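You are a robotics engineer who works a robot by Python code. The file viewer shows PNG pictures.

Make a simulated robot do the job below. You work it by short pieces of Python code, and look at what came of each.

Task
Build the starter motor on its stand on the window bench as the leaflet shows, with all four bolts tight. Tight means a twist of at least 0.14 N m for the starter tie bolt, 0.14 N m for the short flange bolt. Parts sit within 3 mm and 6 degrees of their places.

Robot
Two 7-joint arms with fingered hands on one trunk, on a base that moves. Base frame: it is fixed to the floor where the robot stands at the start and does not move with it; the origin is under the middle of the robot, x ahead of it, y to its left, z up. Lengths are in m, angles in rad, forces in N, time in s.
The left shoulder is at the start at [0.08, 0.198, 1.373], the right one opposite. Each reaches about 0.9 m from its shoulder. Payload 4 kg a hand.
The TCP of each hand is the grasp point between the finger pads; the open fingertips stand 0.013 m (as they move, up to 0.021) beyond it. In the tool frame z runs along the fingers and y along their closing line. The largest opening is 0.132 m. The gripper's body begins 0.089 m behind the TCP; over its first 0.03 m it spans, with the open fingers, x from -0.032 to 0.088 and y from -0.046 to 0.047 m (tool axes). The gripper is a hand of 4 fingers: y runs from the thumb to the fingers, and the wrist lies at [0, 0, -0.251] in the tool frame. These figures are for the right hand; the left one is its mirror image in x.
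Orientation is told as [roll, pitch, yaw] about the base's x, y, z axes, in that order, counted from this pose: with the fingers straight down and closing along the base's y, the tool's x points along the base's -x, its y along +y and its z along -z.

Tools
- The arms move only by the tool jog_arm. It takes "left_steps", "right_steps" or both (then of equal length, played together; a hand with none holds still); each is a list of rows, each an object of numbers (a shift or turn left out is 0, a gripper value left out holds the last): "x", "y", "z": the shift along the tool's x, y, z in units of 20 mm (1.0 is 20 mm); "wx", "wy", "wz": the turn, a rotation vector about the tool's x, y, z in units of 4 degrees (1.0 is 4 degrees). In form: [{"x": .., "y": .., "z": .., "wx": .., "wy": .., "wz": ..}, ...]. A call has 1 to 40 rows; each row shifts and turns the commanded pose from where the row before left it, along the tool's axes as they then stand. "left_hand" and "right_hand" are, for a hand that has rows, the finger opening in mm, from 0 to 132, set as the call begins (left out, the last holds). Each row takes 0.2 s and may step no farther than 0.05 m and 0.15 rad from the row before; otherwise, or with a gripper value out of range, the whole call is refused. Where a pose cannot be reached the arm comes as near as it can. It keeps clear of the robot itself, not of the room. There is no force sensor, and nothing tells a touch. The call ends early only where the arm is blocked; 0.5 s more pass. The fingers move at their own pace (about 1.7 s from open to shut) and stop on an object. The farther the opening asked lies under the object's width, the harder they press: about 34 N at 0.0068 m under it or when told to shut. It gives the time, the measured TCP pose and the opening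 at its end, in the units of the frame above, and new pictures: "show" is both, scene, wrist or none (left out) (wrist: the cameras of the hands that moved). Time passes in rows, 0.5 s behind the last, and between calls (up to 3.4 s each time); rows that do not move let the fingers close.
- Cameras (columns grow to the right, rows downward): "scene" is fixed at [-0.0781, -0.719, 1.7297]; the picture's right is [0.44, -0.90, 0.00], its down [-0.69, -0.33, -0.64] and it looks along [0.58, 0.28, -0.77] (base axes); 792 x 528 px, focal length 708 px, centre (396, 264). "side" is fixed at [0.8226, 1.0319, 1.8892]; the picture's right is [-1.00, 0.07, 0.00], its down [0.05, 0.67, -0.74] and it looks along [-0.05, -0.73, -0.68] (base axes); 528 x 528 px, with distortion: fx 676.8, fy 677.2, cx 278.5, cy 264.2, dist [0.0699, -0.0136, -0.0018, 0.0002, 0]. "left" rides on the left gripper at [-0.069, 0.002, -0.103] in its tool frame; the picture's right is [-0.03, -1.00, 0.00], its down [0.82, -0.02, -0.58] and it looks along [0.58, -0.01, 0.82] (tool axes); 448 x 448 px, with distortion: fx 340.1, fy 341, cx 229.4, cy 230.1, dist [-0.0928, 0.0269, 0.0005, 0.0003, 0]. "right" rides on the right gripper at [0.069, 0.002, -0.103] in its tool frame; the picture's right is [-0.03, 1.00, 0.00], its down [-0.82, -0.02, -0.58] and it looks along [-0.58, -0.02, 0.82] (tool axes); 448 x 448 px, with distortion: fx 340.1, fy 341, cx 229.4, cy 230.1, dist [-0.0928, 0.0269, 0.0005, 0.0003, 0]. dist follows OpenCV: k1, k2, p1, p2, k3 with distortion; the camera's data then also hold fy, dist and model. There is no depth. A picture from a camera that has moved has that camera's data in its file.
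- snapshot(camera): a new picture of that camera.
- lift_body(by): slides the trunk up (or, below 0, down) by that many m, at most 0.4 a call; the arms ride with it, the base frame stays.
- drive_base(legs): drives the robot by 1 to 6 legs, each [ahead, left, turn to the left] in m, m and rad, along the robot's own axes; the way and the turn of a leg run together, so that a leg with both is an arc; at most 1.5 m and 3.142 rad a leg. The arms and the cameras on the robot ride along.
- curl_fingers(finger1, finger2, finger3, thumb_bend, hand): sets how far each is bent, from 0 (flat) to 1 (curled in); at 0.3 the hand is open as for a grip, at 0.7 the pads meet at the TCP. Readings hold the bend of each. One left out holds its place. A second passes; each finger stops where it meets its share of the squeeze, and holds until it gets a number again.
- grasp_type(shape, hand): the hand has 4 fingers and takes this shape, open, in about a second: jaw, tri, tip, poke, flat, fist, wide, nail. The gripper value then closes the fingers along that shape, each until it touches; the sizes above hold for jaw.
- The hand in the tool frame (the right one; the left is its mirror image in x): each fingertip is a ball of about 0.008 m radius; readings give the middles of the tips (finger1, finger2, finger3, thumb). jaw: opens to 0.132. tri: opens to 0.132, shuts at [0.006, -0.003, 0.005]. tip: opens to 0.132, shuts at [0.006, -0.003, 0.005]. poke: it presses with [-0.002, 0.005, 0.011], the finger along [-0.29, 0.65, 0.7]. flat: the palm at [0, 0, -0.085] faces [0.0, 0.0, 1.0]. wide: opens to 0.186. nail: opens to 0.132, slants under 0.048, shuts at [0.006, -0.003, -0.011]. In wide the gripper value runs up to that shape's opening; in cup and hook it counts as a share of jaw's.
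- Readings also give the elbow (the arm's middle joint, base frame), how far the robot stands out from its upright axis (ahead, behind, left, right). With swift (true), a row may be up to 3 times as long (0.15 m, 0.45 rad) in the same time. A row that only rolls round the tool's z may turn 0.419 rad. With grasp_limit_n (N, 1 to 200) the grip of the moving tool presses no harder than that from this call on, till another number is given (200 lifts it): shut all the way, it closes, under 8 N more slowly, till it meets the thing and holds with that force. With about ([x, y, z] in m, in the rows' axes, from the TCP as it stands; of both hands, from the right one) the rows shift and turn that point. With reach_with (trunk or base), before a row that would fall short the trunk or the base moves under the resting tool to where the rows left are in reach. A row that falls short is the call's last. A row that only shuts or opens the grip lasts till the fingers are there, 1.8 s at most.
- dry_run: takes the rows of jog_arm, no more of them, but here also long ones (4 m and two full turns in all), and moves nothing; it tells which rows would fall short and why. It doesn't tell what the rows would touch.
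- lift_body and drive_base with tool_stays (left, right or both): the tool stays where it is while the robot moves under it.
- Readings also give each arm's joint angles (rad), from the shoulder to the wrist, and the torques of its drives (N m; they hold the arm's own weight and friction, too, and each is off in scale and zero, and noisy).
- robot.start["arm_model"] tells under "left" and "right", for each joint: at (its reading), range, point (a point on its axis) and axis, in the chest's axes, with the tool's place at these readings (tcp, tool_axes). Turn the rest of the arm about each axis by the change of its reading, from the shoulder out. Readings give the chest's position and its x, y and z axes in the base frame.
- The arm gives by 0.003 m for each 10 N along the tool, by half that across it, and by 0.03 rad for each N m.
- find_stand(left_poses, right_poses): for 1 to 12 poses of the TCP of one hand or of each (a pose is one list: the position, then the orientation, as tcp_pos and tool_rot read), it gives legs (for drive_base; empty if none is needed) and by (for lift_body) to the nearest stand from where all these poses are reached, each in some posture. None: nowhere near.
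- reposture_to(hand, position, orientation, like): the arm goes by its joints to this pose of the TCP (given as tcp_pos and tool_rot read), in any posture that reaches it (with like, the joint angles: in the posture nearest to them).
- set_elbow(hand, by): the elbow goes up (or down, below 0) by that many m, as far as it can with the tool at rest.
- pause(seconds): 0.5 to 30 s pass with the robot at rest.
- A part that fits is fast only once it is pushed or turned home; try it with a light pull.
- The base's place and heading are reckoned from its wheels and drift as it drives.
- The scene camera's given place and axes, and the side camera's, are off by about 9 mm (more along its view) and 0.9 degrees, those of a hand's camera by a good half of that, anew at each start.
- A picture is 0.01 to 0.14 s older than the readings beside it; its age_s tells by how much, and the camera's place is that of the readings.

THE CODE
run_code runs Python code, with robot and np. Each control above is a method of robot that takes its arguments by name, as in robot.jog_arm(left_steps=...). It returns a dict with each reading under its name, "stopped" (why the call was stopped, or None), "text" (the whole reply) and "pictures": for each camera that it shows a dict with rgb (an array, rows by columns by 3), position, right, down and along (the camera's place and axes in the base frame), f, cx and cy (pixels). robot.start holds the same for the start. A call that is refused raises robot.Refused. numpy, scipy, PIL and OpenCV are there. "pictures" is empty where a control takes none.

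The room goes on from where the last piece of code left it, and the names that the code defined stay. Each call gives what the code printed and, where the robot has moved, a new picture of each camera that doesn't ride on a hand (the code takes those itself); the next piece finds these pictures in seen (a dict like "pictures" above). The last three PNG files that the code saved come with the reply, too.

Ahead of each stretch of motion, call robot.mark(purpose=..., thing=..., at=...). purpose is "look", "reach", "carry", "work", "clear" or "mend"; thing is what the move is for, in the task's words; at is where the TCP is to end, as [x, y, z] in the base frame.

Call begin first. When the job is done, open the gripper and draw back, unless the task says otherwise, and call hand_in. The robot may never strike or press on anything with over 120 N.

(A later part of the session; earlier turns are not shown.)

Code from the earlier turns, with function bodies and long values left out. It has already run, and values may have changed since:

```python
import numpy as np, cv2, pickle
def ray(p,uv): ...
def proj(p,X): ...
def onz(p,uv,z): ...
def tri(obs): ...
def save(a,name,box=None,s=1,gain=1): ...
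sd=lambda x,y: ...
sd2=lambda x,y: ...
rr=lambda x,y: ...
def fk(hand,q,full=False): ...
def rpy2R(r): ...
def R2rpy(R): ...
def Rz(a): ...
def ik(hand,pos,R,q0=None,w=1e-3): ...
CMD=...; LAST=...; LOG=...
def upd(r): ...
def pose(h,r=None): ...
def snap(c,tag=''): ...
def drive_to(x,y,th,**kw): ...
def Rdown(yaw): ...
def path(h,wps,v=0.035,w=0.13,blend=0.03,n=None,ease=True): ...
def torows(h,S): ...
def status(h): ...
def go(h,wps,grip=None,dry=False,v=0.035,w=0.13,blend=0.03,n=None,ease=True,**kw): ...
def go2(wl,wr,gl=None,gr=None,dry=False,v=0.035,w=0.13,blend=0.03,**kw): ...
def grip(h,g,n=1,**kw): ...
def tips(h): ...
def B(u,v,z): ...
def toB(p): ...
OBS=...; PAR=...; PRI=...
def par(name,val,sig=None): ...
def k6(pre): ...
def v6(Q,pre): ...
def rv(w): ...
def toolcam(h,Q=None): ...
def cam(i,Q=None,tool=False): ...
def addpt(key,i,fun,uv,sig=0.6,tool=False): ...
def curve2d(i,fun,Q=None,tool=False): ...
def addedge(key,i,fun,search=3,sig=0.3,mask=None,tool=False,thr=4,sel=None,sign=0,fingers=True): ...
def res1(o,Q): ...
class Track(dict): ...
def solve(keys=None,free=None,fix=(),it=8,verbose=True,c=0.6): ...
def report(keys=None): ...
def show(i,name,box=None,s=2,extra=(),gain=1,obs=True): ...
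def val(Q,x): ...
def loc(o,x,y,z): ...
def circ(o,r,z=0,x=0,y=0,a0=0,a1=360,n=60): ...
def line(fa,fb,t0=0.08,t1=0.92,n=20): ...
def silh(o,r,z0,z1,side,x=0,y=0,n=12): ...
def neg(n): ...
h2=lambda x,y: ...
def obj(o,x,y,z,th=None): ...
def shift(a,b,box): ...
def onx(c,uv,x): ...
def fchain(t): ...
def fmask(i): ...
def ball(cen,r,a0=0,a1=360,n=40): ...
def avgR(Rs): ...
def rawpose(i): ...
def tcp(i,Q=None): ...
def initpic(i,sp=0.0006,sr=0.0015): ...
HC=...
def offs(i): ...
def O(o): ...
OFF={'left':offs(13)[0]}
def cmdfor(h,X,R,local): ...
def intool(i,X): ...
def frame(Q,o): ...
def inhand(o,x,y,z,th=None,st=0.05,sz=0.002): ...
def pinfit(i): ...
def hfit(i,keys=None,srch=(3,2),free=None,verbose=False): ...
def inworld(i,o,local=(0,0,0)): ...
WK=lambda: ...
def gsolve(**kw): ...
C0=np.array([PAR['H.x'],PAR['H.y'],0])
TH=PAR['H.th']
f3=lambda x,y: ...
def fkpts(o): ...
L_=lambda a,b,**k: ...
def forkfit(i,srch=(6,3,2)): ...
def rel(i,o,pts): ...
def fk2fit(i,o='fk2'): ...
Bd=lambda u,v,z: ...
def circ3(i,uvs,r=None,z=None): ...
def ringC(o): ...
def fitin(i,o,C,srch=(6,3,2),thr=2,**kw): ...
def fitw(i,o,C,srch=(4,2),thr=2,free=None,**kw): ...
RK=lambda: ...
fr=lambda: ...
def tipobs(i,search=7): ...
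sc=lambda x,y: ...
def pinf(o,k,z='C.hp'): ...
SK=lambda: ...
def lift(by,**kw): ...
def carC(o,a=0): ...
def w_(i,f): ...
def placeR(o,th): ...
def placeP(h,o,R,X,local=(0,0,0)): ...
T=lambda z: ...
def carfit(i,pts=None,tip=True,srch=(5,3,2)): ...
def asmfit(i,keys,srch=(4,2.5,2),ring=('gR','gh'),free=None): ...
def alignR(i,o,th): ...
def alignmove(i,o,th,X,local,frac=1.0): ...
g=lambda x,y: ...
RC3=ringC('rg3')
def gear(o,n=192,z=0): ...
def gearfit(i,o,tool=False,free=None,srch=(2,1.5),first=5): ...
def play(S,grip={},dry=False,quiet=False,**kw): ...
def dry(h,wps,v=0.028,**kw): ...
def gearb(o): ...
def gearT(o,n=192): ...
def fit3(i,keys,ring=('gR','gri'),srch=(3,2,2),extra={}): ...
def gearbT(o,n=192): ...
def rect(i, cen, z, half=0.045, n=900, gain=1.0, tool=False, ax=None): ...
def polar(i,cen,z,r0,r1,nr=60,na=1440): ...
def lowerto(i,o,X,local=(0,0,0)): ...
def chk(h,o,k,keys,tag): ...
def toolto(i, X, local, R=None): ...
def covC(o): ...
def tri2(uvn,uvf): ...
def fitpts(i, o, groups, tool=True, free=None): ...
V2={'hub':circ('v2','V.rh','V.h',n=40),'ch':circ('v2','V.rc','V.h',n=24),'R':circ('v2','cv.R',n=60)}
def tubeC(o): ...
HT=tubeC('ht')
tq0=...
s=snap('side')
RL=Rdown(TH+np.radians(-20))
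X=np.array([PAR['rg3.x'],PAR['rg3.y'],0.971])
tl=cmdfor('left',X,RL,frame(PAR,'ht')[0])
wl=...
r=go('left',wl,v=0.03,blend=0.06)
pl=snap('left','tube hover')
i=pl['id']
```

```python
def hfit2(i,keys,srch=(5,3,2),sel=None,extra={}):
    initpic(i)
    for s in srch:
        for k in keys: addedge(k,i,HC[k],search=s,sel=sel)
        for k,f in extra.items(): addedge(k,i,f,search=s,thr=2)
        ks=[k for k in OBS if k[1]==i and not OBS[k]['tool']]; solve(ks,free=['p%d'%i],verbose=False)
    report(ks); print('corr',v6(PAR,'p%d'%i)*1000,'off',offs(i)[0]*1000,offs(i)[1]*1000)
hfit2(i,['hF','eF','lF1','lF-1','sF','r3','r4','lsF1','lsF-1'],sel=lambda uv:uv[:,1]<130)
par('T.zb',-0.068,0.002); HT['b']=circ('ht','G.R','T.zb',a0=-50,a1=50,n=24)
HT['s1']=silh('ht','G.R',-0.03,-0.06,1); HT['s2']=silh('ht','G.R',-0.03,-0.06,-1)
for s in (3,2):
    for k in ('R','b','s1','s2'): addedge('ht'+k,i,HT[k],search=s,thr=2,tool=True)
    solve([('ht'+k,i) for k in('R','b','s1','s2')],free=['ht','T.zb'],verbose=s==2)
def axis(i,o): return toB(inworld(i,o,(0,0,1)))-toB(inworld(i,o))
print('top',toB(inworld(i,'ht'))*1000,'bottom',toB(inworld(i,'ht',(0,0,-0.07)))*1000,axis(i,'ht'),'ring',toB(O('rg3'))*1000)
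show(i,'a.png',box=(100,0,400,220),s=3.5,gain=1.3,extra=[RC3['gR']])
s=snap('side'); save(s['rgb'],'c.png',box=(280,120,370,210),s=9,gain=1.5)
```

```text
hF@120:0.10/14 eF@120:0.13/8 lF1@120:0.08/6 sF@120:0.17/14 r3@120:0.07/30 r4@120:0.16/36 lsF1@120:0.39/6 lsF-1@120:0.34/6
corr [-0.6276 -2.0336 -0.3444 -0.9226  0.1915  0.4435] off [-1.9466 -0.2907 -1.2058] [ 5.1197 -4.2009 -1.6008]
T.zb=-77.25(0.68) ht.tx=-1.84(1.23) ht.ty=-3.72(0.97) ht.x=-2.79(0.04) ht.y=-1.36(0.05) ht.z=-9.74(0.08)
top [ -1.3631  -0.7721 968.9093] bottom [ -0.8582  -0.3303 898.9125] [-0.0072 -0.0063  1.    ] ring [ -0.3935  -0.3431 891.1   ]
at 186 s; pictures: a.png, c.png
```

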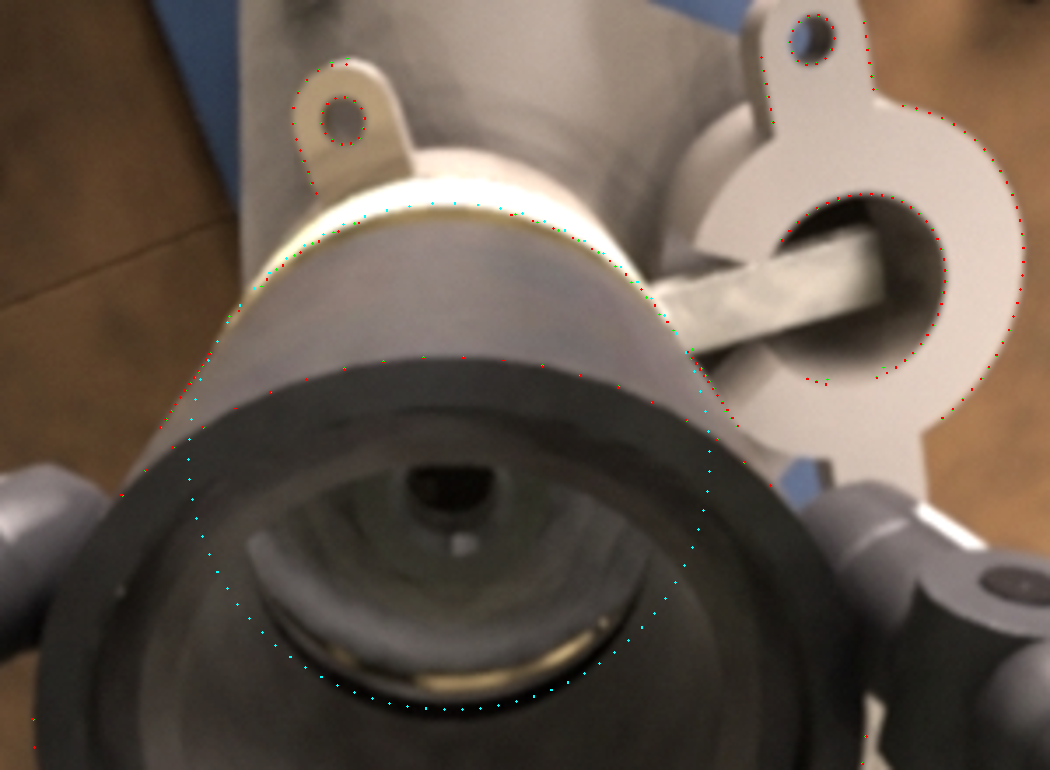

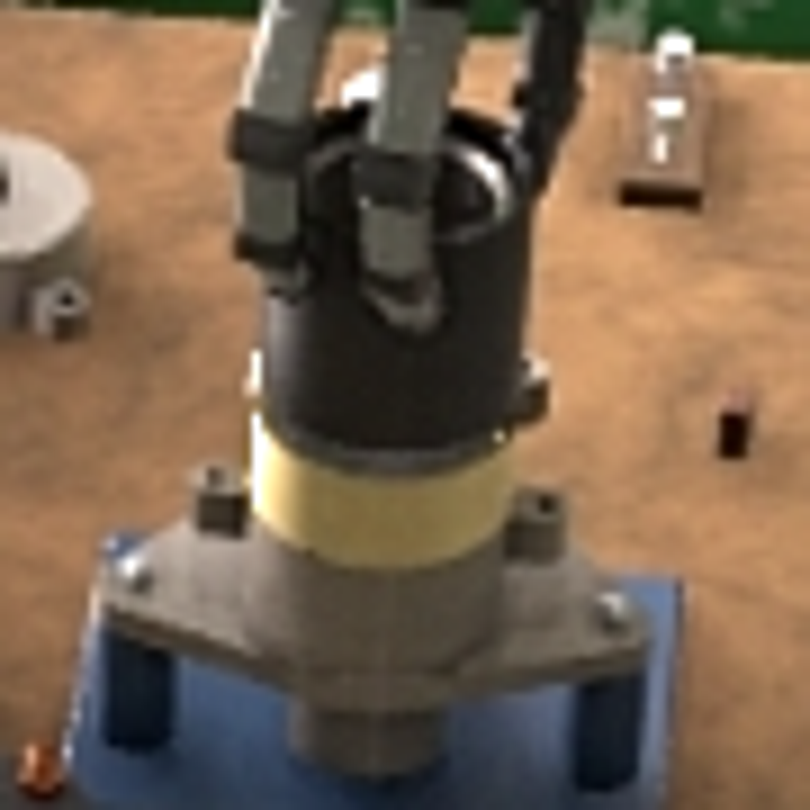

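```python
par('T.zb',-0.067,0.001); PAR['ht.tx']=0; PAR['ht.ty']=0.004
for s in (1.5,1.2):
    for k in ('R','b','s1','s2'): addedge('ht'+k,i,HT[k],search=s,thr=1.5,tool=True)
    solve([('ht'+k,i) for k in('R','b','s1','s2')],free=['ht','T.zb'])
print('top',toB(inworld(i,'ht'))*1000,'bottom',toB(inworld(i,'ht',(0,0,-0.07)))*1000,axis(i,'ht'),'ring',toB(O('rg3'))*1000)
show(i,'a.png',box=(150,40,310,130),s=6,gain=1.3)
```

```text
T.zb=-66.43(0.45) ht.tx=-0.12(1.42) ht.ty=-2.58(0.99) ht.x=-2.80(0.04) ht.y=-1.31(0.06) ht.z=-9.76(0.07)
T.zb=-66.45(0.43) ht.tx=-0.41(1.40) ht.ty=-2.81(0.98) ht.x=-2.80(0.04) ht.y=-1.32(0.06) ht.z=-9.76(0.07)
top [ -1.3413  -0.739  968.9264] bottom [ -0.9302  -0.3693 898.9286] [-0.0059 -0.0053  1.    ] ring [ -0.3935  -0.3431 891.1   ]
at 186 s; pictures: a.png
```

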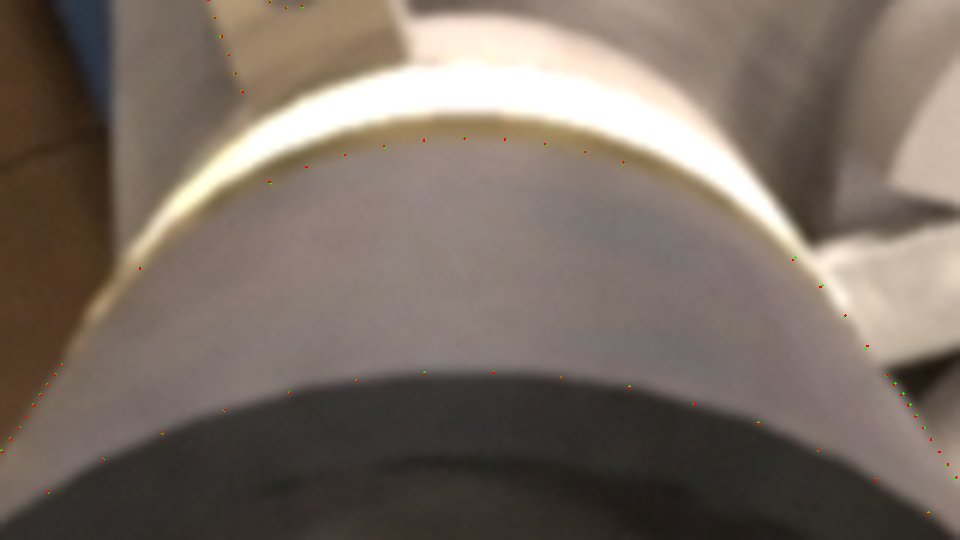

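```python
X=B(-0.0002,-0.0002,0.9575-0.07)
tl,RL=alignmove(i,'ht',None,X,(0,0,-0.07)); print((tl-CMD['left'][0])*1000,R2rpy(RL)); tq0=LAST['left_joint torques']
robot.mark(purpose='carry',thing='field tube',at=[float(x) for x in tl])
r=go('left',[(tl+[0,0,0.007],RL),(tl,RL)],v=0.0035,w=0.04,blend=0.003); tips('left'); print(tq0,LAST['left_joint torques'])
pl=snap('left','tube low'); i=pl['id']; initpic(i)
hfit2(i,['hF','eF','lF1','lF-1','sF','r3','r4','lsF1','lsF-1'],sel=lambda uv:uv[:,1]<130)
for s in (3,1.5):
    for k in ('R','s1','s2'): addedge('ht'+k,i,HT[k],search=s,thr=1.5,tool=True)
    solve([('ht'+k,i) for k in('R','s1','s2')],free=['ht'],verbose=s<2)
print('top',toB(inworld(i,'ht'))*1000,'bottom',toB(inworld(i,'ht',(0,0,-0.07)))*1000,axis(i,'ht'))
show(i,'a.png',box=(100,0,400,220),s=3.5,gain=1.3,extra=[RC3['gR']])
s=snap('side'); save(s['rgb'],'c.png',box=(280,120,370,210),s=9,gain=1.5)
```

```text
[  1.1601   0.2589 -11.4255] [-0.007   0.0037 -0.5521]
left pos [ 0.5981 -0.4084  0.9491] rpy [-0.002  0.    -0.553] | meas-cmd mm [-2.8  0.6  0.1] mrad [ 2.3 -5.8 -0.9] w 0.0601 t 187.1
tips [[-17.1, 38.5, 4.2], [18.2, 35.5, 5.0], [17.8, -37.1, 4.9], [-19.2, -39.4, 4.7]] [0.52, 0.54, 0.53, 0.5] jaw
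[-0.57, 11.39, 16.27, 7.91, 0.06, -0.14, -0.04] [-0.31, 10.84, 14.33, 6.71, -0.08, -0.57, -0.03]
hF@122:0.08/14 eF@122:0.39/8 lF1@122:0.15/6 sF@122:0.22/14 r3@122:0.09/30 r4@122:0.19/35 lsF1@122:0.44/6 lsF-1@122:0.27/6
corr [ 0.7905 -1.3338  0.0438 -0.6537 -0.7368 -0.1035] off [-1.3498 -0.8978  0.1521] [ 1.2258 -7.2185 -1.2232]
ht.tx=-4.82(1.53) ht.ty=-2.45(1.07) ht.x=-2.66(0.04) ht.y=-1.43(0.06) ht.z=-9.90(0.08)
top [  0.2991  -0.7009 959.0083] bottom [  0.6418  -0.6261 889.0092] [-0.0049 -0.0011  1.    ]
at 187 s; pictures: scene, side, a.png, c.png
```

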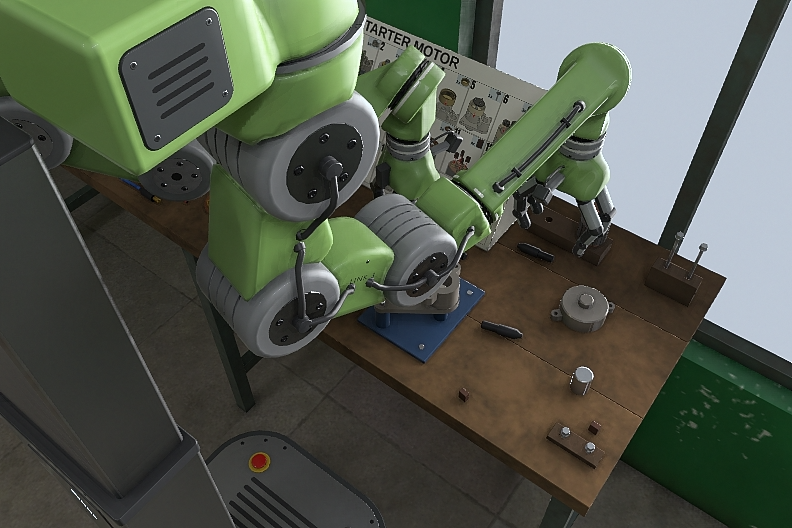

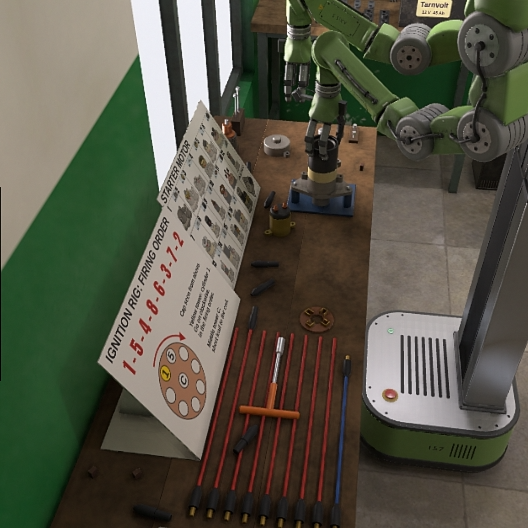

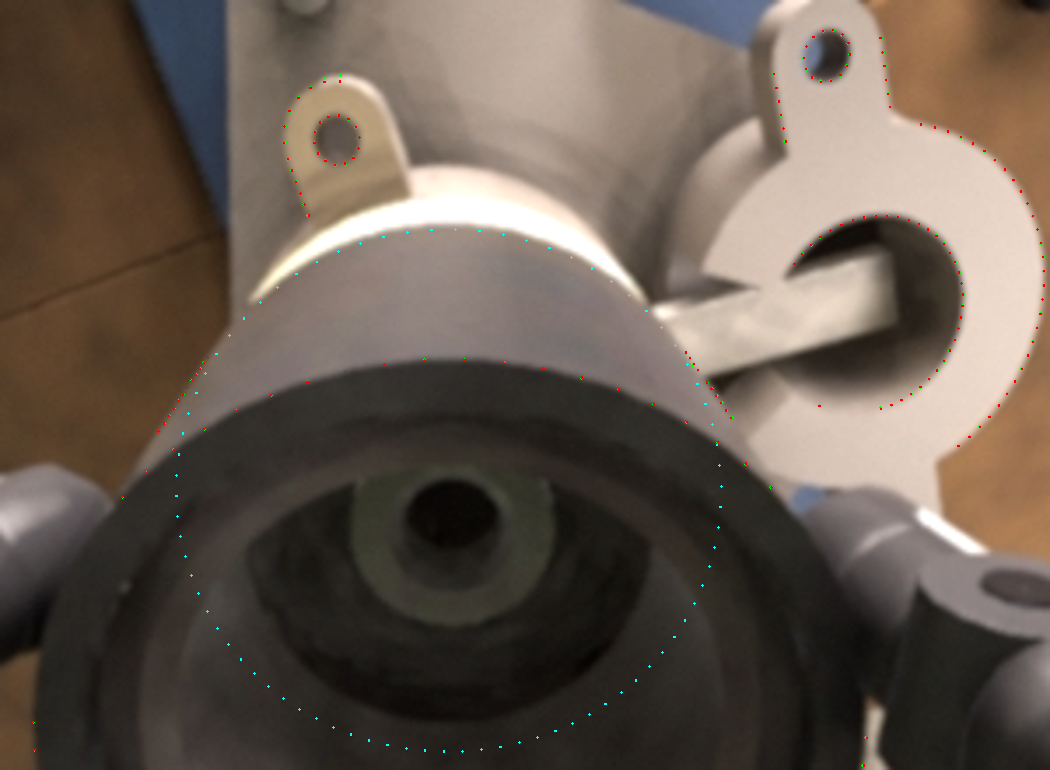

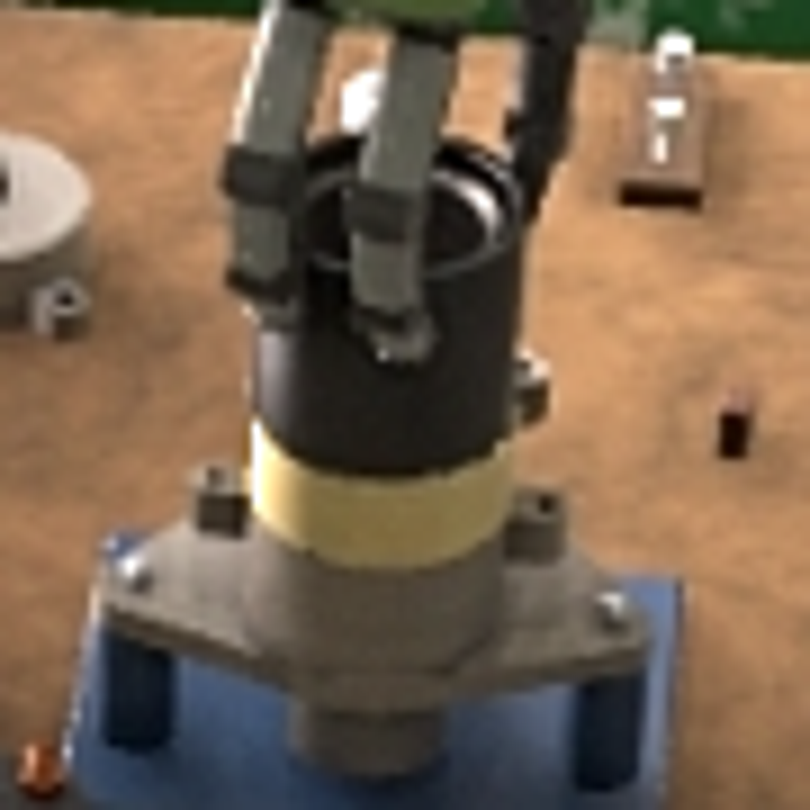

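```python
c0,R_=CMD['left']; RL=Rdown(TH+np.radians(25))
robot.mark(purpose='clear',thing='field tube',at=[float(x) for x in B(0.06,0.40,0.98)])
S=[(c0,R_),(c0+[0,0,0.001],R_)]+path('left',[(c0+[0,0,0.048],R_)],n=4)
r=play({'left':S},{'left':90}); tips('left')
pl=snap('left','tube set'); i=pl['id']; initpic(i)
hfit2(i,['hF','eF','lF1','lF-1','sF','r3','r4','lsF1','lsF-1'],sel=lambda uv:uv[:,1]<130)
obj('t2',C0[0],C0[1],0.959); par('t2.tx',0,0.02); par('t2.ty',0,0.02); T2=tubeC('t2'); T2['b']=circ('t2','G.R',-0.068,a0=-80,a1=20,n=24)
fitw(i,'t2',{'R':T2['R'],'b':T2['b']},srch=(3,2)); print('tube',toB(O('t2'))*1000)
fitw(i,'v2',{'hub':V2['hub'],'ch':V2['ch']},srch=(3,2),thr=1,free=['v2.x','v2.y']); print('cover',toB(O('v2'))*1000)
show(i,'a.png',s=2,gain=1.5)
j=102; show(j,'b.png',box=(190,230,290,345),s=8,gain=1.8)
s=snap('scene'); save(s['rgb'],'c.png',box=(540,170,740,320),s=5,gain=1.5)
```

```text
left pos [ 0.5988 -0.4096  0.9956] rpy [-0.003 -0.002 -0.555] | meas-cmd mm [-2.1 -0.6 -1.4] mrad [ 0.4 -6.9 -2.9] w 0.0903 t 189.7
tips [[-17.8, 53.2, 4.8], [18.5, 53.2, 5.1], [18.5, -52.6, 4.8], [-18.2, -53.3, 6.3]] [0.43, 0.43, 0.43, 0.43] jaw
hF@124:0.11/12 eF@124:0.90/12 lF1@124:0.21/6 lF-1@124:2.59/6 sF@124:0.19/14 r3@124:0.06/30 r4@124:0.08/35 lsF1@124:0.39/6 lsF-1@124:0.62/6
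corr [-0.2456 -1.05    0.0276 -0.8611  0.2516  1.1921] off [-1.0902 -0.9754 -1.512 ] [-1.1697 -6.5244 -1.632 ]
t2.tx=-2.75(1.88) t2.ty=1.68(1.47) t2.x=601.02(0.07) t2.y=-412.16(0.06) t2.z=958.75(0.15)
t2R@124:0.15/79 t2b@124:0.17/21
tube [  0.198   -0.3729 958.7503]
v2.x=600.49(0.06) v2.y=-412.48(0.06)
v2hub@124:0.46/37 v2ch@124:0.24/11
cover [ -0.2553  -0.795  888.0043]
at 190 s; pictures: scene, side, a.png, b.png, c.png
```

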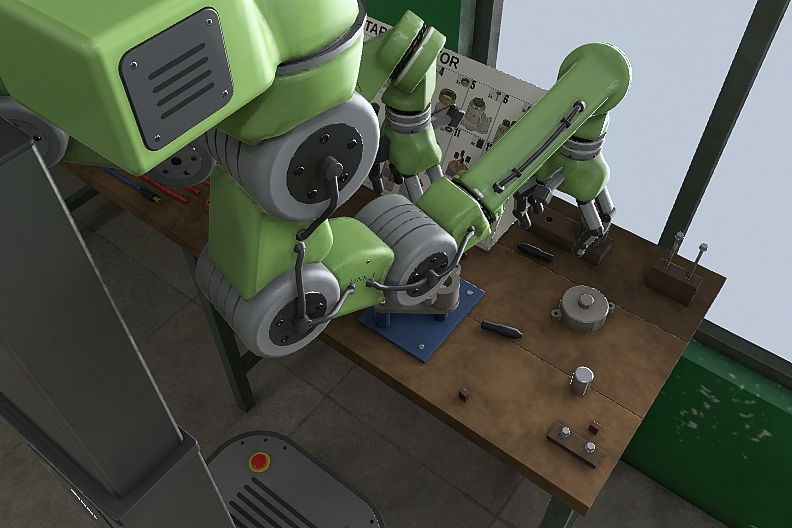

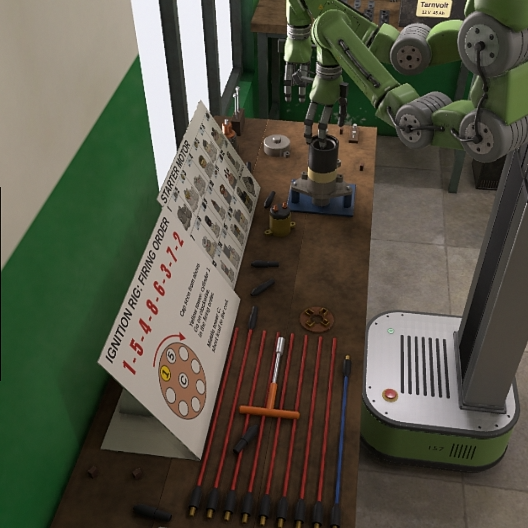

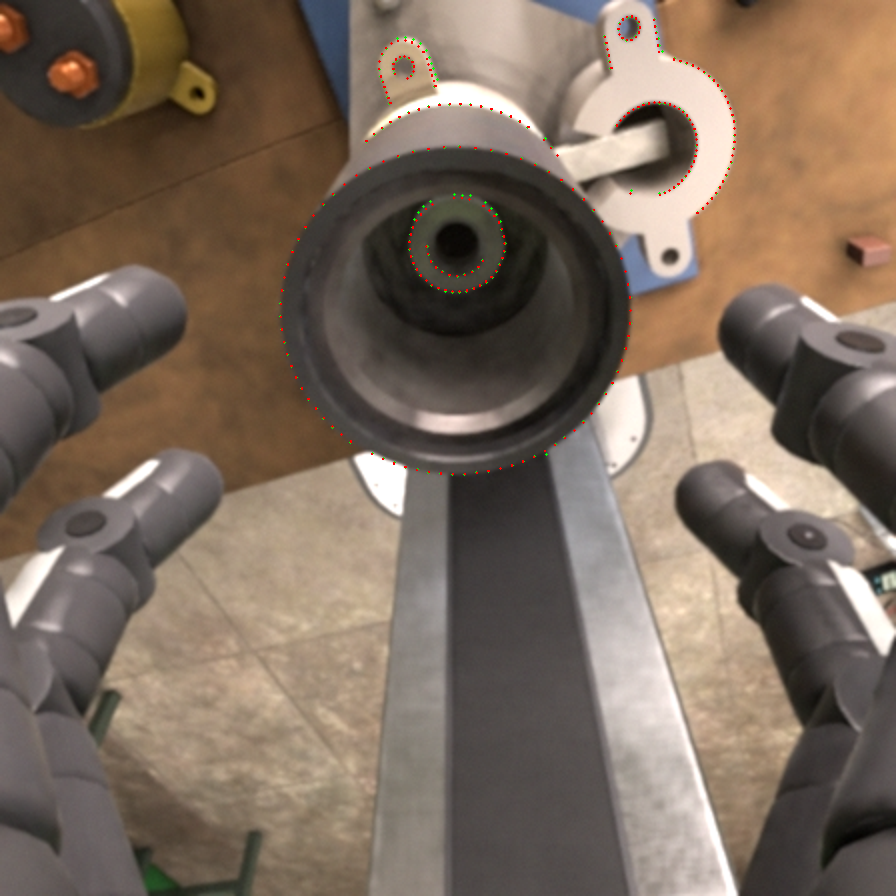

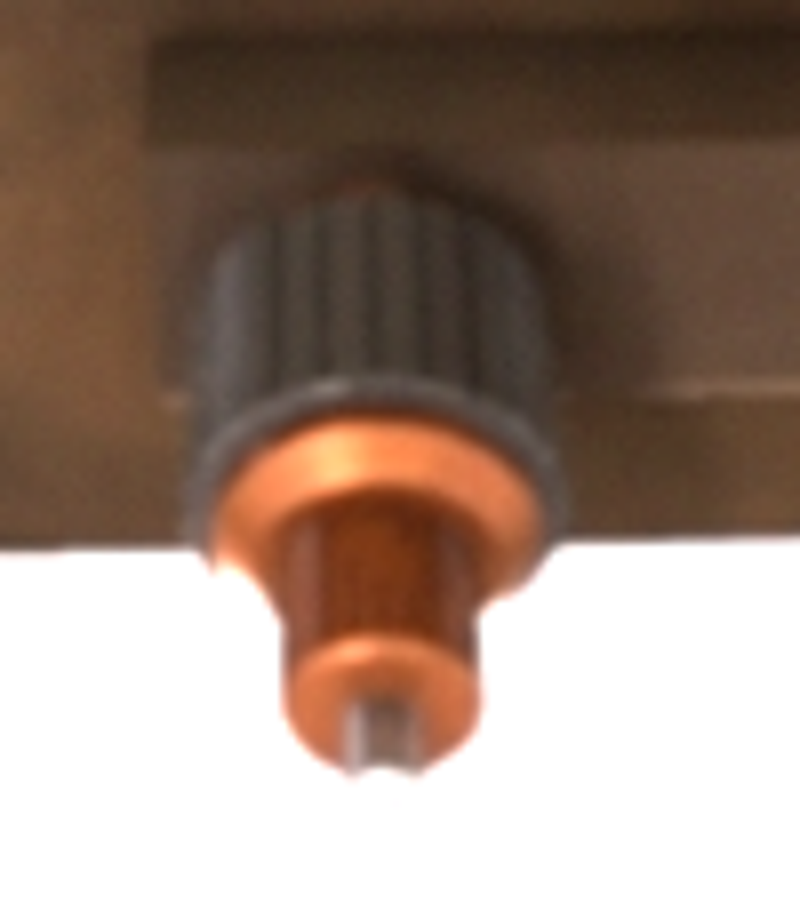

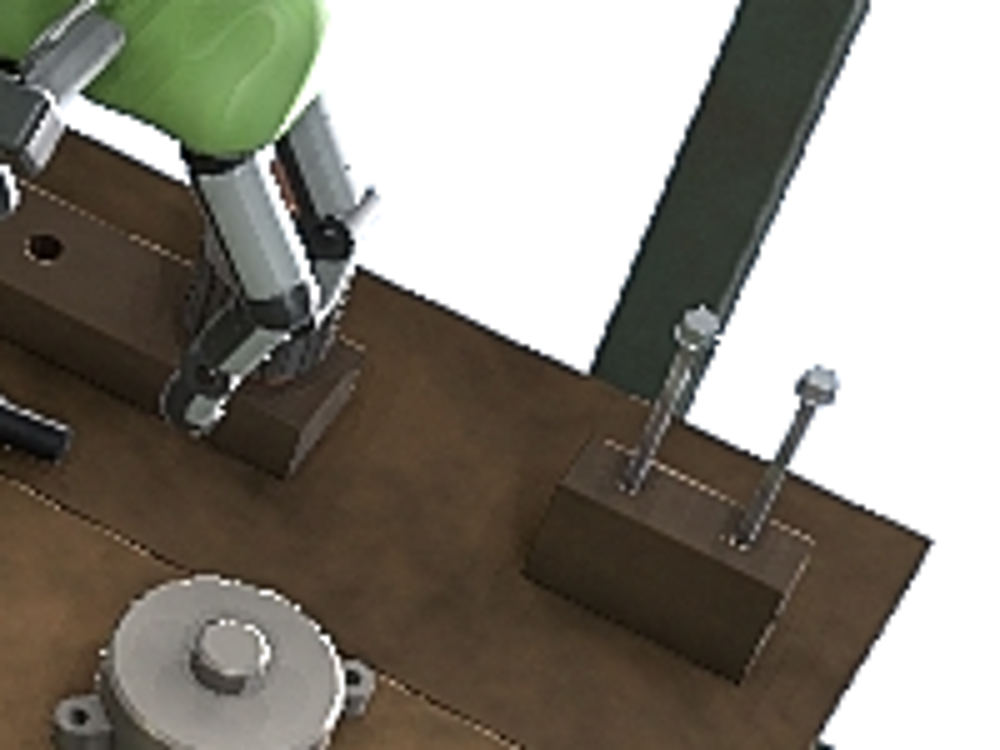

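```python
print([(p['id'],p['cam'],p['tag']) for p in LOG if p['cam']=='scene'][-6:])
show(72,'a.png',box=(570,190,630,270),s=11,gain=1.5,obs=False)
j=102; initpic(j); z8=lambda x,y:(190+(x+.5)/8-.5,230+(y+.5)/8-.5)
show(j,'b.png',box=(215,300,260,345),s=16,gain=1.0,obs=False)
# J2 against radius and height, from the log
D=[]
for p in LOG:
    rd=p['read']
    for h,sg in(('left',1),('right',-1)):
        if h+'_tool_rot' in rd and abs(rd[h+'_tool_rot'][0])<0.05 and abs(rd[h+'_tool_rot'][1])<0.05 and 'chest axes' in rd:
            c=np.array(rd['chest position']); A=np.array(rd['chest axes']); sh=c+A[0]*0.08+A[1]*0.197*sg; d=np.array(rd[h+'_tcp_pos'])-sh
            D.append((round(np.hypot(d[0],d[1]),2),round(d[2],2),round(rd[h+'_joint angles'][1],2),round(rd[h+'_joint angles'][5],2),h[0]))
print(sorted(set(D)))
```

```text
[(53, 'scene', ''), (58, 'scene', ''), (61, 'scene', ''), (72, 'scene', ''), (78, 'scene', ''), (125, 'scene', '')]
[(np.float64(0.24), np.float64(-0.6), -0.41, 1.97, 'l'), (np.float64(0.24), np.float64(-0.58), -0.43, 2.05, 'l'), (np.float64(0.25), np.float64(-0.54), -0.48, 2.26, 'l'), (np.float64(0.27), np.float64(-0.6), -0.61, 1.87, 'r'), (np.float64(0.27), np.float64(-0.58), -0.62, 1.92, 'r'), (np.float64(0.27), np.float64(-0.57), -0.66, 1.98, 'r'), (np.float64(0.29), np.float64(-0.45), -0.73, 2.45, 'r'), (np.float64(0.3), np.float64(-0.63), -0.24, 1.89, 'l'), (np.float64(0.3), np.float64(-0.62), -0.24, 1.88, 'l'), (np.float64(0.3), np.float64(-0.61), -0.26, 1.95, 'l'), (np.float64(0.3), np.float64(-0.6), -0.34, 1.93, 'l'), (np.float64(0.3), np.float64(-0.59), -0.28, 2.03, 'l'), (np.float64(0.3), np.float64(-0.58), -0.38, 2.05, 'l'), (np.float64(0.3), np.float64(-0.56), -0.4, 2.09, 'l'), (np.float64(0.31), np.float64(-0.44), -0.56, 2.63, 'l'), (np.float64(0.32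), np.float64(-0.59), -0.33, 1.98, 'l'), (np.float64(0.32), np.float64(-0.56), -0.36, 2.08, 'l'), (np.float64(0.32), np.float64(-0.52), -0.42, 2.26, 'l'), (np.float64(0.32), np.float64(-0.48), -0.26, 2.61, 'l'), (np.float64(0.32), np.float64(-0.47), -0.56, 2.35, 'r'), (np.float64(0.32), np.float64(-0.46), -0.65, 2.32, 'r'), (np.float64(0.32), np.float64(-0.4), -0.67, 2.72, 'l'), (np.float64(0.32), np.float64(-0.37), -0.67, 2.83, 'r'), (np.float64(0.32), np.float64(-0.37), -0.66, 2.81, 'r'), (np.float64(0.32), np.float64(-0.36), -0.69, 2.84, 'r'), (np.float64(0.32), np.float64(-0.35), -0.72, 2.86, 'r'), (np.float64(0.32), np.float64(-0.35), -0.72, 2.87, 'r'), (np.float64(0.32), np.float64(-0.35), -0.71, 2.86, 'r'), (np.float64(0.33), np.float64(-0.56), -0.13, 2.21, 'l'), (np.float64(0.33), np.float64(-0.56), -0.12, 2.21, 'l'), (np.float64(0.33), np.float64(-0.53), -0.15, 2.36, 'l'), (np.float64(0.33), np.float64(-0.49), -0.33, 2.48, 'r'), (np.float64(0.33), np.float64(-0.48), -0.56, 2.33, 'r'), (np.float64(0.33), np.float64(-0.48), -0.35, 2.5, 'r'), (np.float64(0.33), np.float64(-0.48), -0.35, 2.51, 'r'), (np.float64(0.33), np.float64(-0.47), -0.56, 2.34, 'r'), (np.float64(0.33), np.float64(-0.47), -0.56, 2.35, 'r'), (np.float64(0.33), np.float64(-0.46), -0.63, 2.31, 'r'), (np.float64(0.33), np.float64(-0.46), -0.38, 2.58, 'r'), (np.float64(0.33), np.float64(-0.46), -0.37, 2.61, 'r'), (np.float64(0.33), np.float64(-0.45), -0.59, 2.42, 'r'), (np.float64(0.33), np.float64(-0.36), -0.7, 2.85, 'r'), (np.float64(0.33), np.float64(-0.36), -0.69, 2.84, 'r'), (np.float64(0.33), np.float64(-0.35), -0.71, 2.86, 'r'), (np.float64(0.33), np.float64(-0.35), -0.7, 2.86, 'r'), (np.float64(0.34), np.float64(-0.56), -0.12, 2.2, 'l'), (np.float64(0.34), np.float64(-0.54), -0.14, 2.32, 'l'),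 (np.float64(0.37), np.float64(-0.51), -0.26, 2.28, 'l'), (np.float64(0.37), np.float64(-0.51), -0.26, 2.29, 'l'), (np.float64(0.37), np.float64(-0.51), -0.25, 2.29, 'l'), (np.float64(0.37), np.float64(-0.5), -0.26, 2.3, 'l'), (np.float64(0.37), np.float64(-0.5), -0.25, 2.3, 'l'), (np.float64(0.37), np.float64(-0.42), -0.49, 2.42, 'r'), (np.float64(0.38), np.float64(-0.53), -0.23, 2.14, 'l'), (np.float64(0.39), np.float64(-0.6), -0.12, 1.89, 'l'), (np.float64(0.39), np.float64(-0.59), -0.14, 1.93, 'l'), (np.float64(0.39), np.float64(-0.57), -0.16, 2.0, 'l'), (np.float64(0.39), np.float64(-0.51), -0.09, 2.32, 'l'), (np.float64(0.39), np.float64(-0.49), -0.11, 2.41, 'l'), (np.float64(0.39), np.float64(-0.44), -0.17, 2.63, 'l'), (np.float64(0.4), np.float64(-0.5), -0.09, 2.38, 'l'), (np.float64(0.41), np.float64(-0.45), -0.02, 2.62, 'l'), (np.float64(0.41), np.float64(-0.39), -0.26, 2.63, 'r'), (np.float64(0.41), np.float64(-0.39), -0.25, 2.61, 'r'), (np.float64(0.41), np.float64(-0.39), -0.25, 2.62, 'r'), (np.float64(0.41), np.float64(-0.39), -0.25, 2.63, 'r'), (np.float64(0.41), np.float64(-0.38), -0.26, 2.66, 'r'), (np.float64(0.42), np.float64(-0.49), 0.0, 2.39, 'l'), (np.float64(0.42), np.float64(-0.49), 0.01, 2.38, 'l'), (np.float64(0.42), np.float64(-0.43), -0.17, 2.45, 'l'), (np.float64(0.42), np.float64(-0.42), -0.19, 2.5, 'l'), (np.float64(0.42), np.float64(-0.38), -0.2, 2.61, 'l'), (np.float64(0.43), np.float64(-0.48), 0.01, 2.42, 'l'), (np.float64(0.44), np.float64(-0.56), -0.0, 1.87, 'r'), (np.float64(0.44), np.float64(-0.52), 0.15, 2.25, 'l'), (np.float64(0.44), np.float64(-0.48), 0.09, 2.41, 'l'), (np.float64(0.44), np.float64(-0.48), 0.1, 2.41, 'l'), (np.float64(0.44), np.float64(-0.48), 0.12, 2.43, 'l'), (np.float64(0.44), np.float64(-0.46), 0.08, 2.5, 'l'),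 (np.float64(0.44), np.float64(-0.44), 0.07, 2.58, 'l'), (np.float64(0.45), np.float64(-0.6), 0.07, 1.72, 'r'), (np.float64(0.45), np.float64(-0.6), 0.08, 1.72, 'r'), (np.float64(0.45), np.float64(-0.57), 0.01, 1.85, 'r'), (np.float64(0.46), np.float64(-0.5), 0.26, 2.32, 'l'), (np.float64(0.46), np.float64(-0.49), 0.26, 2.37, 'l'), (np.float64(0.48), np.float64(-0.35), 0.18, 2.85, 'l'), (np.float64(0.54), np.float64(-0.56), 0.63, 1.7, 'l'), (np.float64(0.54), np.float64(-0.51), 0.5, 1.93, 'l'), (np.float64(0.54), np.float64(-0.5), 0.52, 1.95, 'l'), (np.float64(0.58), np.float64(-0.45), 0.7, 1.93, 'r'), (np.float64(0.6), np.float64(-0.47), 0.89, 1.78, 'r'), (np.float64(0.6), np.float64(-0.46), 0.89, 1.78, 'r'), (np.float64(0.6), np.float64(-0.46), 0.89, 1.8, 'r')]
at 190 s; pictures: a.png, b.png
```

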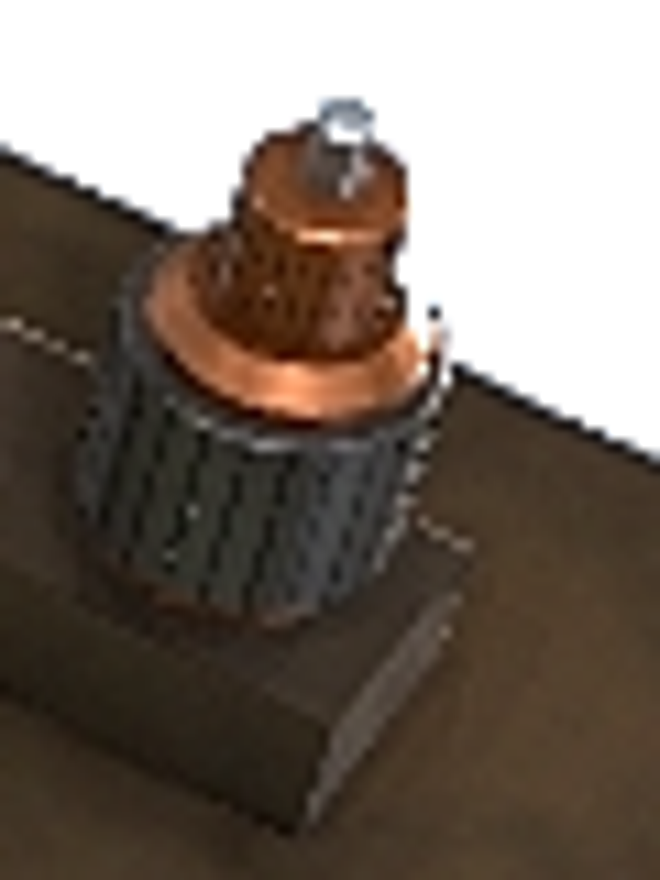

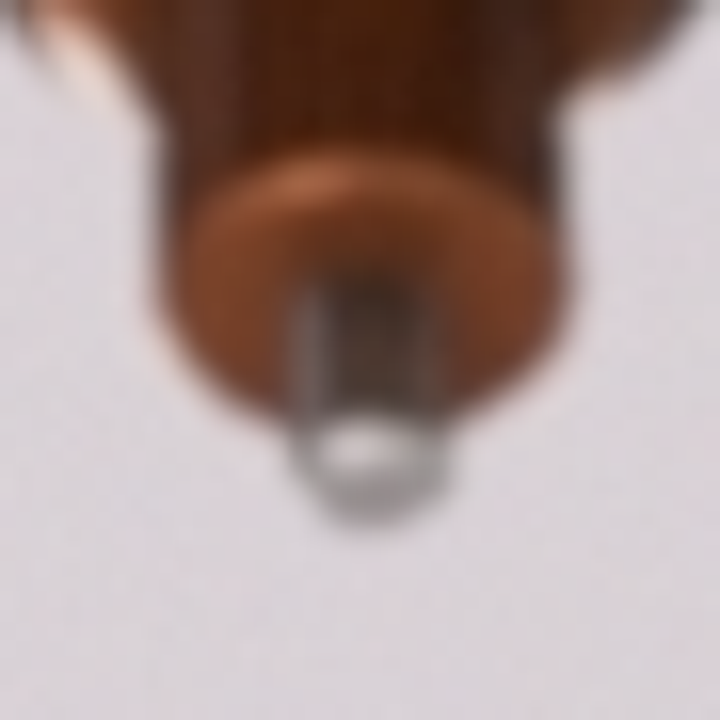

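```python
j=102; z16=lambda x,y:(215+(x+.5)/16-.5,300+(y+.5)/16-.5); z11=lambda x,y:(570+(x+.5)/11-.5,190+(y+.5)/11-.5)
T1,e=tri([(cam(j),z16(370,475)),(cam(72),z11(346,120))]); print('shaft top',T1,toB(T1),e)
T0,e=tri([(cam(j),z16(365,295)),(cam(72),z11(325,180))]); print('comm top',T0,toB(T0),e)
obj('ar',*T0); par('A.rc',0.013); par('A.zs',T1[2]-T0[2]); par('A.rs',0.005); par('A.zc',-0.028); par('A.R',0.025); par('A.zk',-0.038); par('A.zb',-0.078)
def armC(o,a=180): return {'ct':circ(o,'A.rc',n=36),'cs1':silh(o,'A.rc',-0.003,-0.012,1,n=8),'cs2':silh(o,'A.rc',-0.003,-0.012,-1,n=8),'cb':circ(o,'A.rc','A.zc',a0=a-60,a1=a+60,n=12),
  'kt':circ(o,'A.R','A.zk',a0=a-80,a1=a+80,n=20),'kb':circ(o,'A.R','A.zb',a0=a-60,a1=a+60,n=16),'ks1':silh(o,'A.R',-0.045,-0.07,1,n=8),'ks2':silh(o,'A.R',-0.045,-0.07,-1,n=8),'st':circ(o,'A.rs','A.zs',n=16)}
AC=armC('ar',170)
def zat(i,uv,r,X):
    # height at which the ray through uv meets the near side of a vertical cylinder
    o,v=ray(cam(i),uv); d=o[:2]-X[:2]; a=v[:2]@v[:2]; b=d@v[:2]; c=d@d-r*r; t=(-b-np.sqrt(max(b*b-a*c,0)))/a; return (o+t*v)[2]
dist=np.linalg.norm(T0-cam(j)['position']); print('rc',13/340*dist)
for nm,uv,r in [('comm base',z8(380,492),0.0135),('core top',z8(378,380),0.025),('core bottom',z8(375,192),0.025)]: print(nm,zat(j,uv,r,T0)-T0[2])
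print('core r',(572-185)/8/2/340*np.linalg.norm(T0-[0,0,0.04]-cam(j)['position'])*np.cos(0.2))
print('block top', tri([(cam(j),z8(155,147)),(cam(72),z11(322,718))]))
```

```text
shaft top [ 0.8449 -0.658   0.8843] [ 0.2887 -0.1919  0.8843] [0.0004 0.0004]
comm top [ 0.8442 -0.6576  0.8714] [ 0.2879 -0.1918  0.8714] [0. 0.]
rc 0.01343518413640211
comm base -0.024233752916485662
core top -0.03303983998638638
core bottom -0.0714355526032453
core r 0.026382095789222716
block top (array([ 0.8144, -0.6832,  0.7878]), array([0., 0.]))
at 190 s; pictures: none, as the robot has not moved
```

```python
k=70; initpic(k); show(k,'a.png',box=(165,275,335,395),s=6,gain=1.3,obs=False)
show(119,'b.png',box=(125,25,235,125),s=8,gain=1.6,obs=False)
x=circ3(k,[h2(*p) for p in[(354,660),(400,598),(500,570),(600,590),(500,762),(400,730),(636,700)]],z=0.763); print(x,toB(np.r_[x[:2],0]))
x=circ3(119,[h2(*p) for p in[(272,170),(290,110),(350,74),(410,95),(436,128),(297,228)]],z=0.763); print(x,toB(np.r_[x[:2],0]))
```

```text
[0.6556 0.0088 0.0384] [-0.0312  0.4229  0.    ]
[0.6576 0.0094 0.0389] [-0.0294  0.424   0.    ]
at 190 s; pictures: a.png, b.png
```

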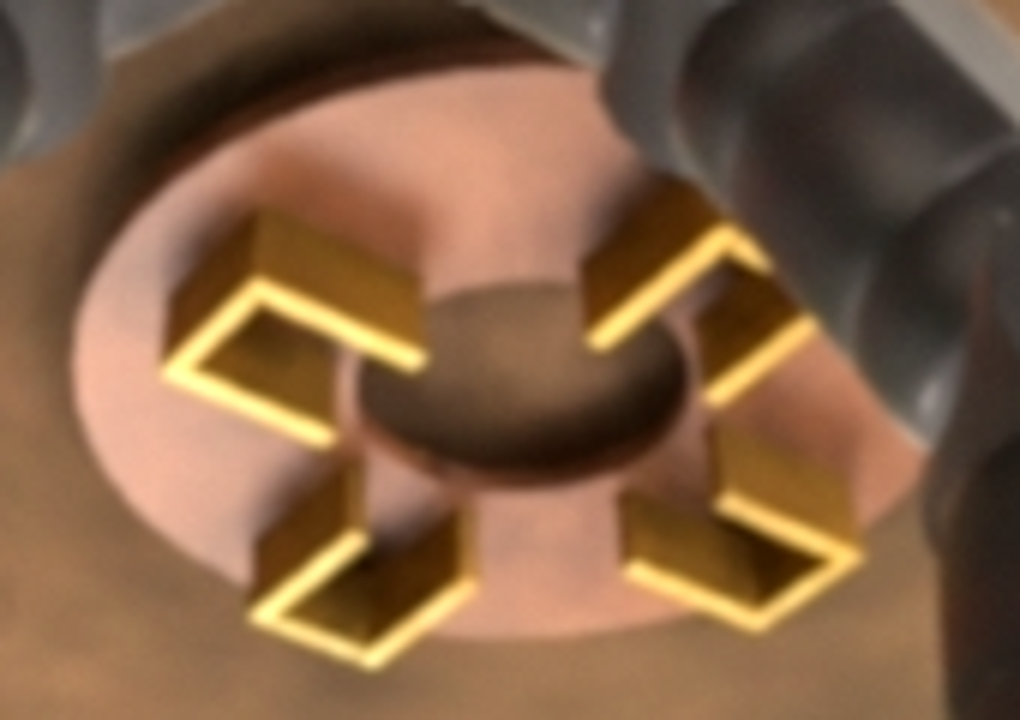

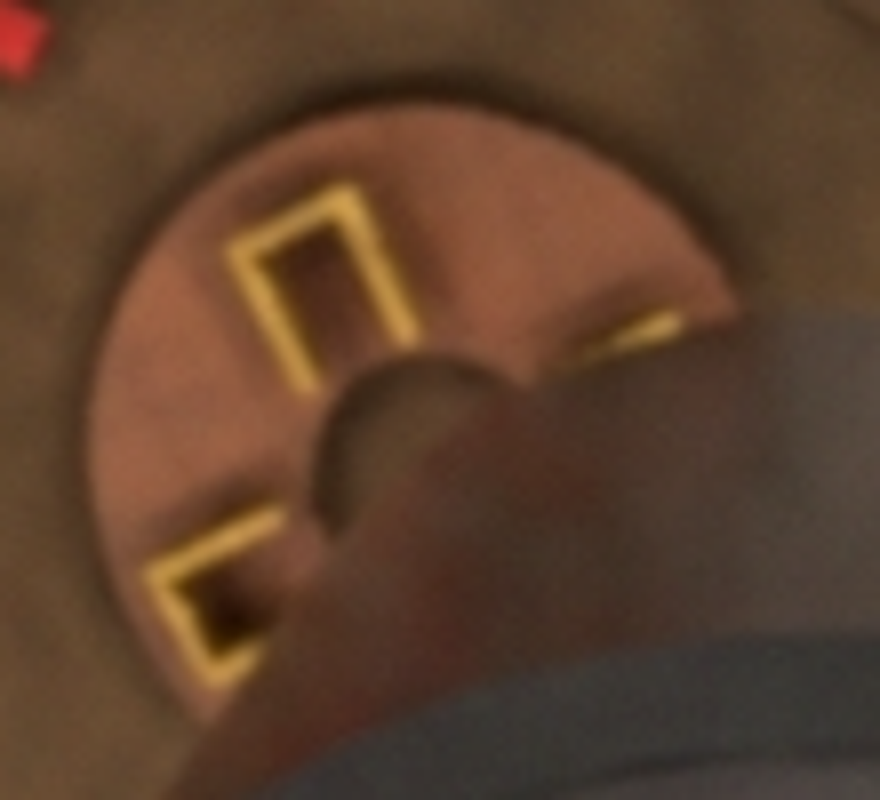

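```python
za=lambda x,y:(165+(x+.5)/6-.5,275+(y+.5)/6-.5); zb=lambda x,y:(125+(x+.5)/8-.5,25+(y+.5)/8-.5)
initpic(119)
for a,b in [((258,277),(356,180)),((160,376),(225,246)),((250,617),(141,573)),((372,670),(212,690))]:
    X,e=tri([(cam(70),za(*a)),(cam(119),zb(*b))]); print(toB(X)*1000,e*1000)
for zt in (0.776,0.778,0.780):
    P=np.array([toB(onz(cam(70),za(*a),zt)) for a in [(258,277),(160,376),(250,617),(372,670),(757,633),(865,555)]])*1000; c=(P[0]+P[1]+P[4]+P[5])/4
    print(zt,c,[(round(np.hypot(*(p-c)[:2]),1),round(np.degrees(np.arctan2(p[1]-c[1],p[0]-c[0])),1)) for p in P])
for z in (0.763,0.766,0.769):
    x=circ3(70,[h2(*p) for p in[(354,660),(400,598),(500,570),(500,762),(400,730),(636,700)]],z=z); y=circ3(119,[h2(*p) for p in[(272,170),(290,110),(350,74),(410,95),(436,128),(297,228)]],z=z); print(z,toB(np.r_[x[:2],0])*1000,x[2],toB(np.r_[y[:2],0])*1000,y[2])
```

```text
[ -3.9541 445.1907 774.7609] [0.3309 0.3309]
[-16.5914 453.4321 774.135 ] [0.8003 0.8003]
[-51.2397 446.9934 773.3944] [0.8324 0.8324]
[-58.5028 435.4409 774.0065] [0.2292 0.2292]
0.776 [-25.5368 423.3374 776.    ] [(np.float64(31.5), np.float64(42.9)), (np.float64(31.2), np.float64(68.4)), (np.float64(31.1), np.float64(133.2)), (np.float64(31.8), np.float64(157.9)), (np.float64(31.6), np.float64(-137.2)), (np.float64(31.1), np.float64(-111.4))]
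0.778 [-22.699 423.656 778.   ] [(np.float64(30.9), np.float64(42.9)), (np.float64(30.6), np.float64(68.4)), (np.float64(30.4), np.float64(133.2)), (np.float64(31.2), np.float64(157.9)), (np.float64(31.0), np.float64(-137.2)), (np.float64(30.5), np.float64(-111.4))]
0.78 [-19.8612 423.9746 780.    ] [(np.float64(30.2), np.float64(42.9)), (np.float64(30.0), np.float64(68.4)), (np.float64(29.8), np.float64(133.2)), (np.float64(30.5), np.float64(157.9)), (np.float64(30.3), np.float64(-137.2)), (np.float64(29.9), np.float64(-111.4))]
0.763 [-31.1077 422.8523   0.    ] 0.03840436399564547 [-29.3938 423.9838   0.    ] 0.038947158287628084
0.766 [-27.1975 423.2875   0.    ] 0.03737079832863929 [-28.6542 423.9369   0.    ] 0.03857524361508868
0.769 [-23.2873 423.7227   0.    ] 0.03633723266139954 [-27.9147 423.89     0.    ] 0.03820332894240498
at 190 s; pictures: none, as the robot has not moved
```

```python
RL=Rdown(TH+np.radians(10.6)); tl=B(-0.0288,0.4235,0.826)
Rr=Rdown(TH+np.radians(82)); OFF['right']=np.array([0.001,0.001,0.0005])
tr=cmdfor('right',O('ar')+[0,0,0.045],Rr,(0.018,0,-0.004))
wl=[(B(0.06,0.12,1.0),Rdown(TH+np.radians(-10))),(B(0.075,0.30,0.96),None),(B(0.0,0.42,0.88),RL),(tl,RL)]
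wr=[(B(0.22,-0.18,0.975),Rdown(TH+np.radians(60))),(tr+[0,0,0.03],Rr),(tr,Rr)]
print(toB(tr)); go2(wl,wr,dry=True,v=0.035)
robot.mark(purpose='reach',thing='armature',at=[float(x) for x in tr-[0,0,0.045]])
r=go2(wl,wr,gl=68,gr=42,v=0.033,blend=0.05)
if r['stopped']:
    for h in('left','right'): CMD[h]=list(pose(h))
pl=snap('left','holder pre'); pr=snap('right','armature pre'); initpic(pl['id']); initpic(pr['id'])
show(pl['id'],'a.png',s=2,gain=1.3); show(pr['id'],'b.png',s=2,extra=[AC['ct'],AC['st'],circ('ar','A.R','A.zk')])
```

```text
[ 0.2896 -0.1751  0.9119]
every row is in reach
left fingertips at the last pose, as now bent (base frame): [[0.677, 0.061, 0.821], [0.641, 0.062, 0.821], [0.639, -0.044, 0.821], [0.675, -0.045, 0.821]]
right fingertips at the last pose, as now bent (base frame): [[0.804, -0.642, 0.909], [0.817, -0.609, 0.909], [0.897, -0.638, 0.909], [0.885, -0.672, 0.909]]
left pos [0.6576 0.0086 0.8264] rpy [-0.003 -0.001 -0.023] | meas-cmd mm [-0.5 -0.3  0.4] mrad [-3.  -0.9 -5. ] w 0.0678 t 195.3
right pos [ 0.8513 -0.6392  0.9134] rpy [-0.003 -0.002  1.221] | meas-cmd mm [2.1 2.5 1.5] mrad [ 0.9 -3.5 -7.1] w 0.0412 t 195.3
at 195 s; pictures: scene, side, a.png, b.png
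```

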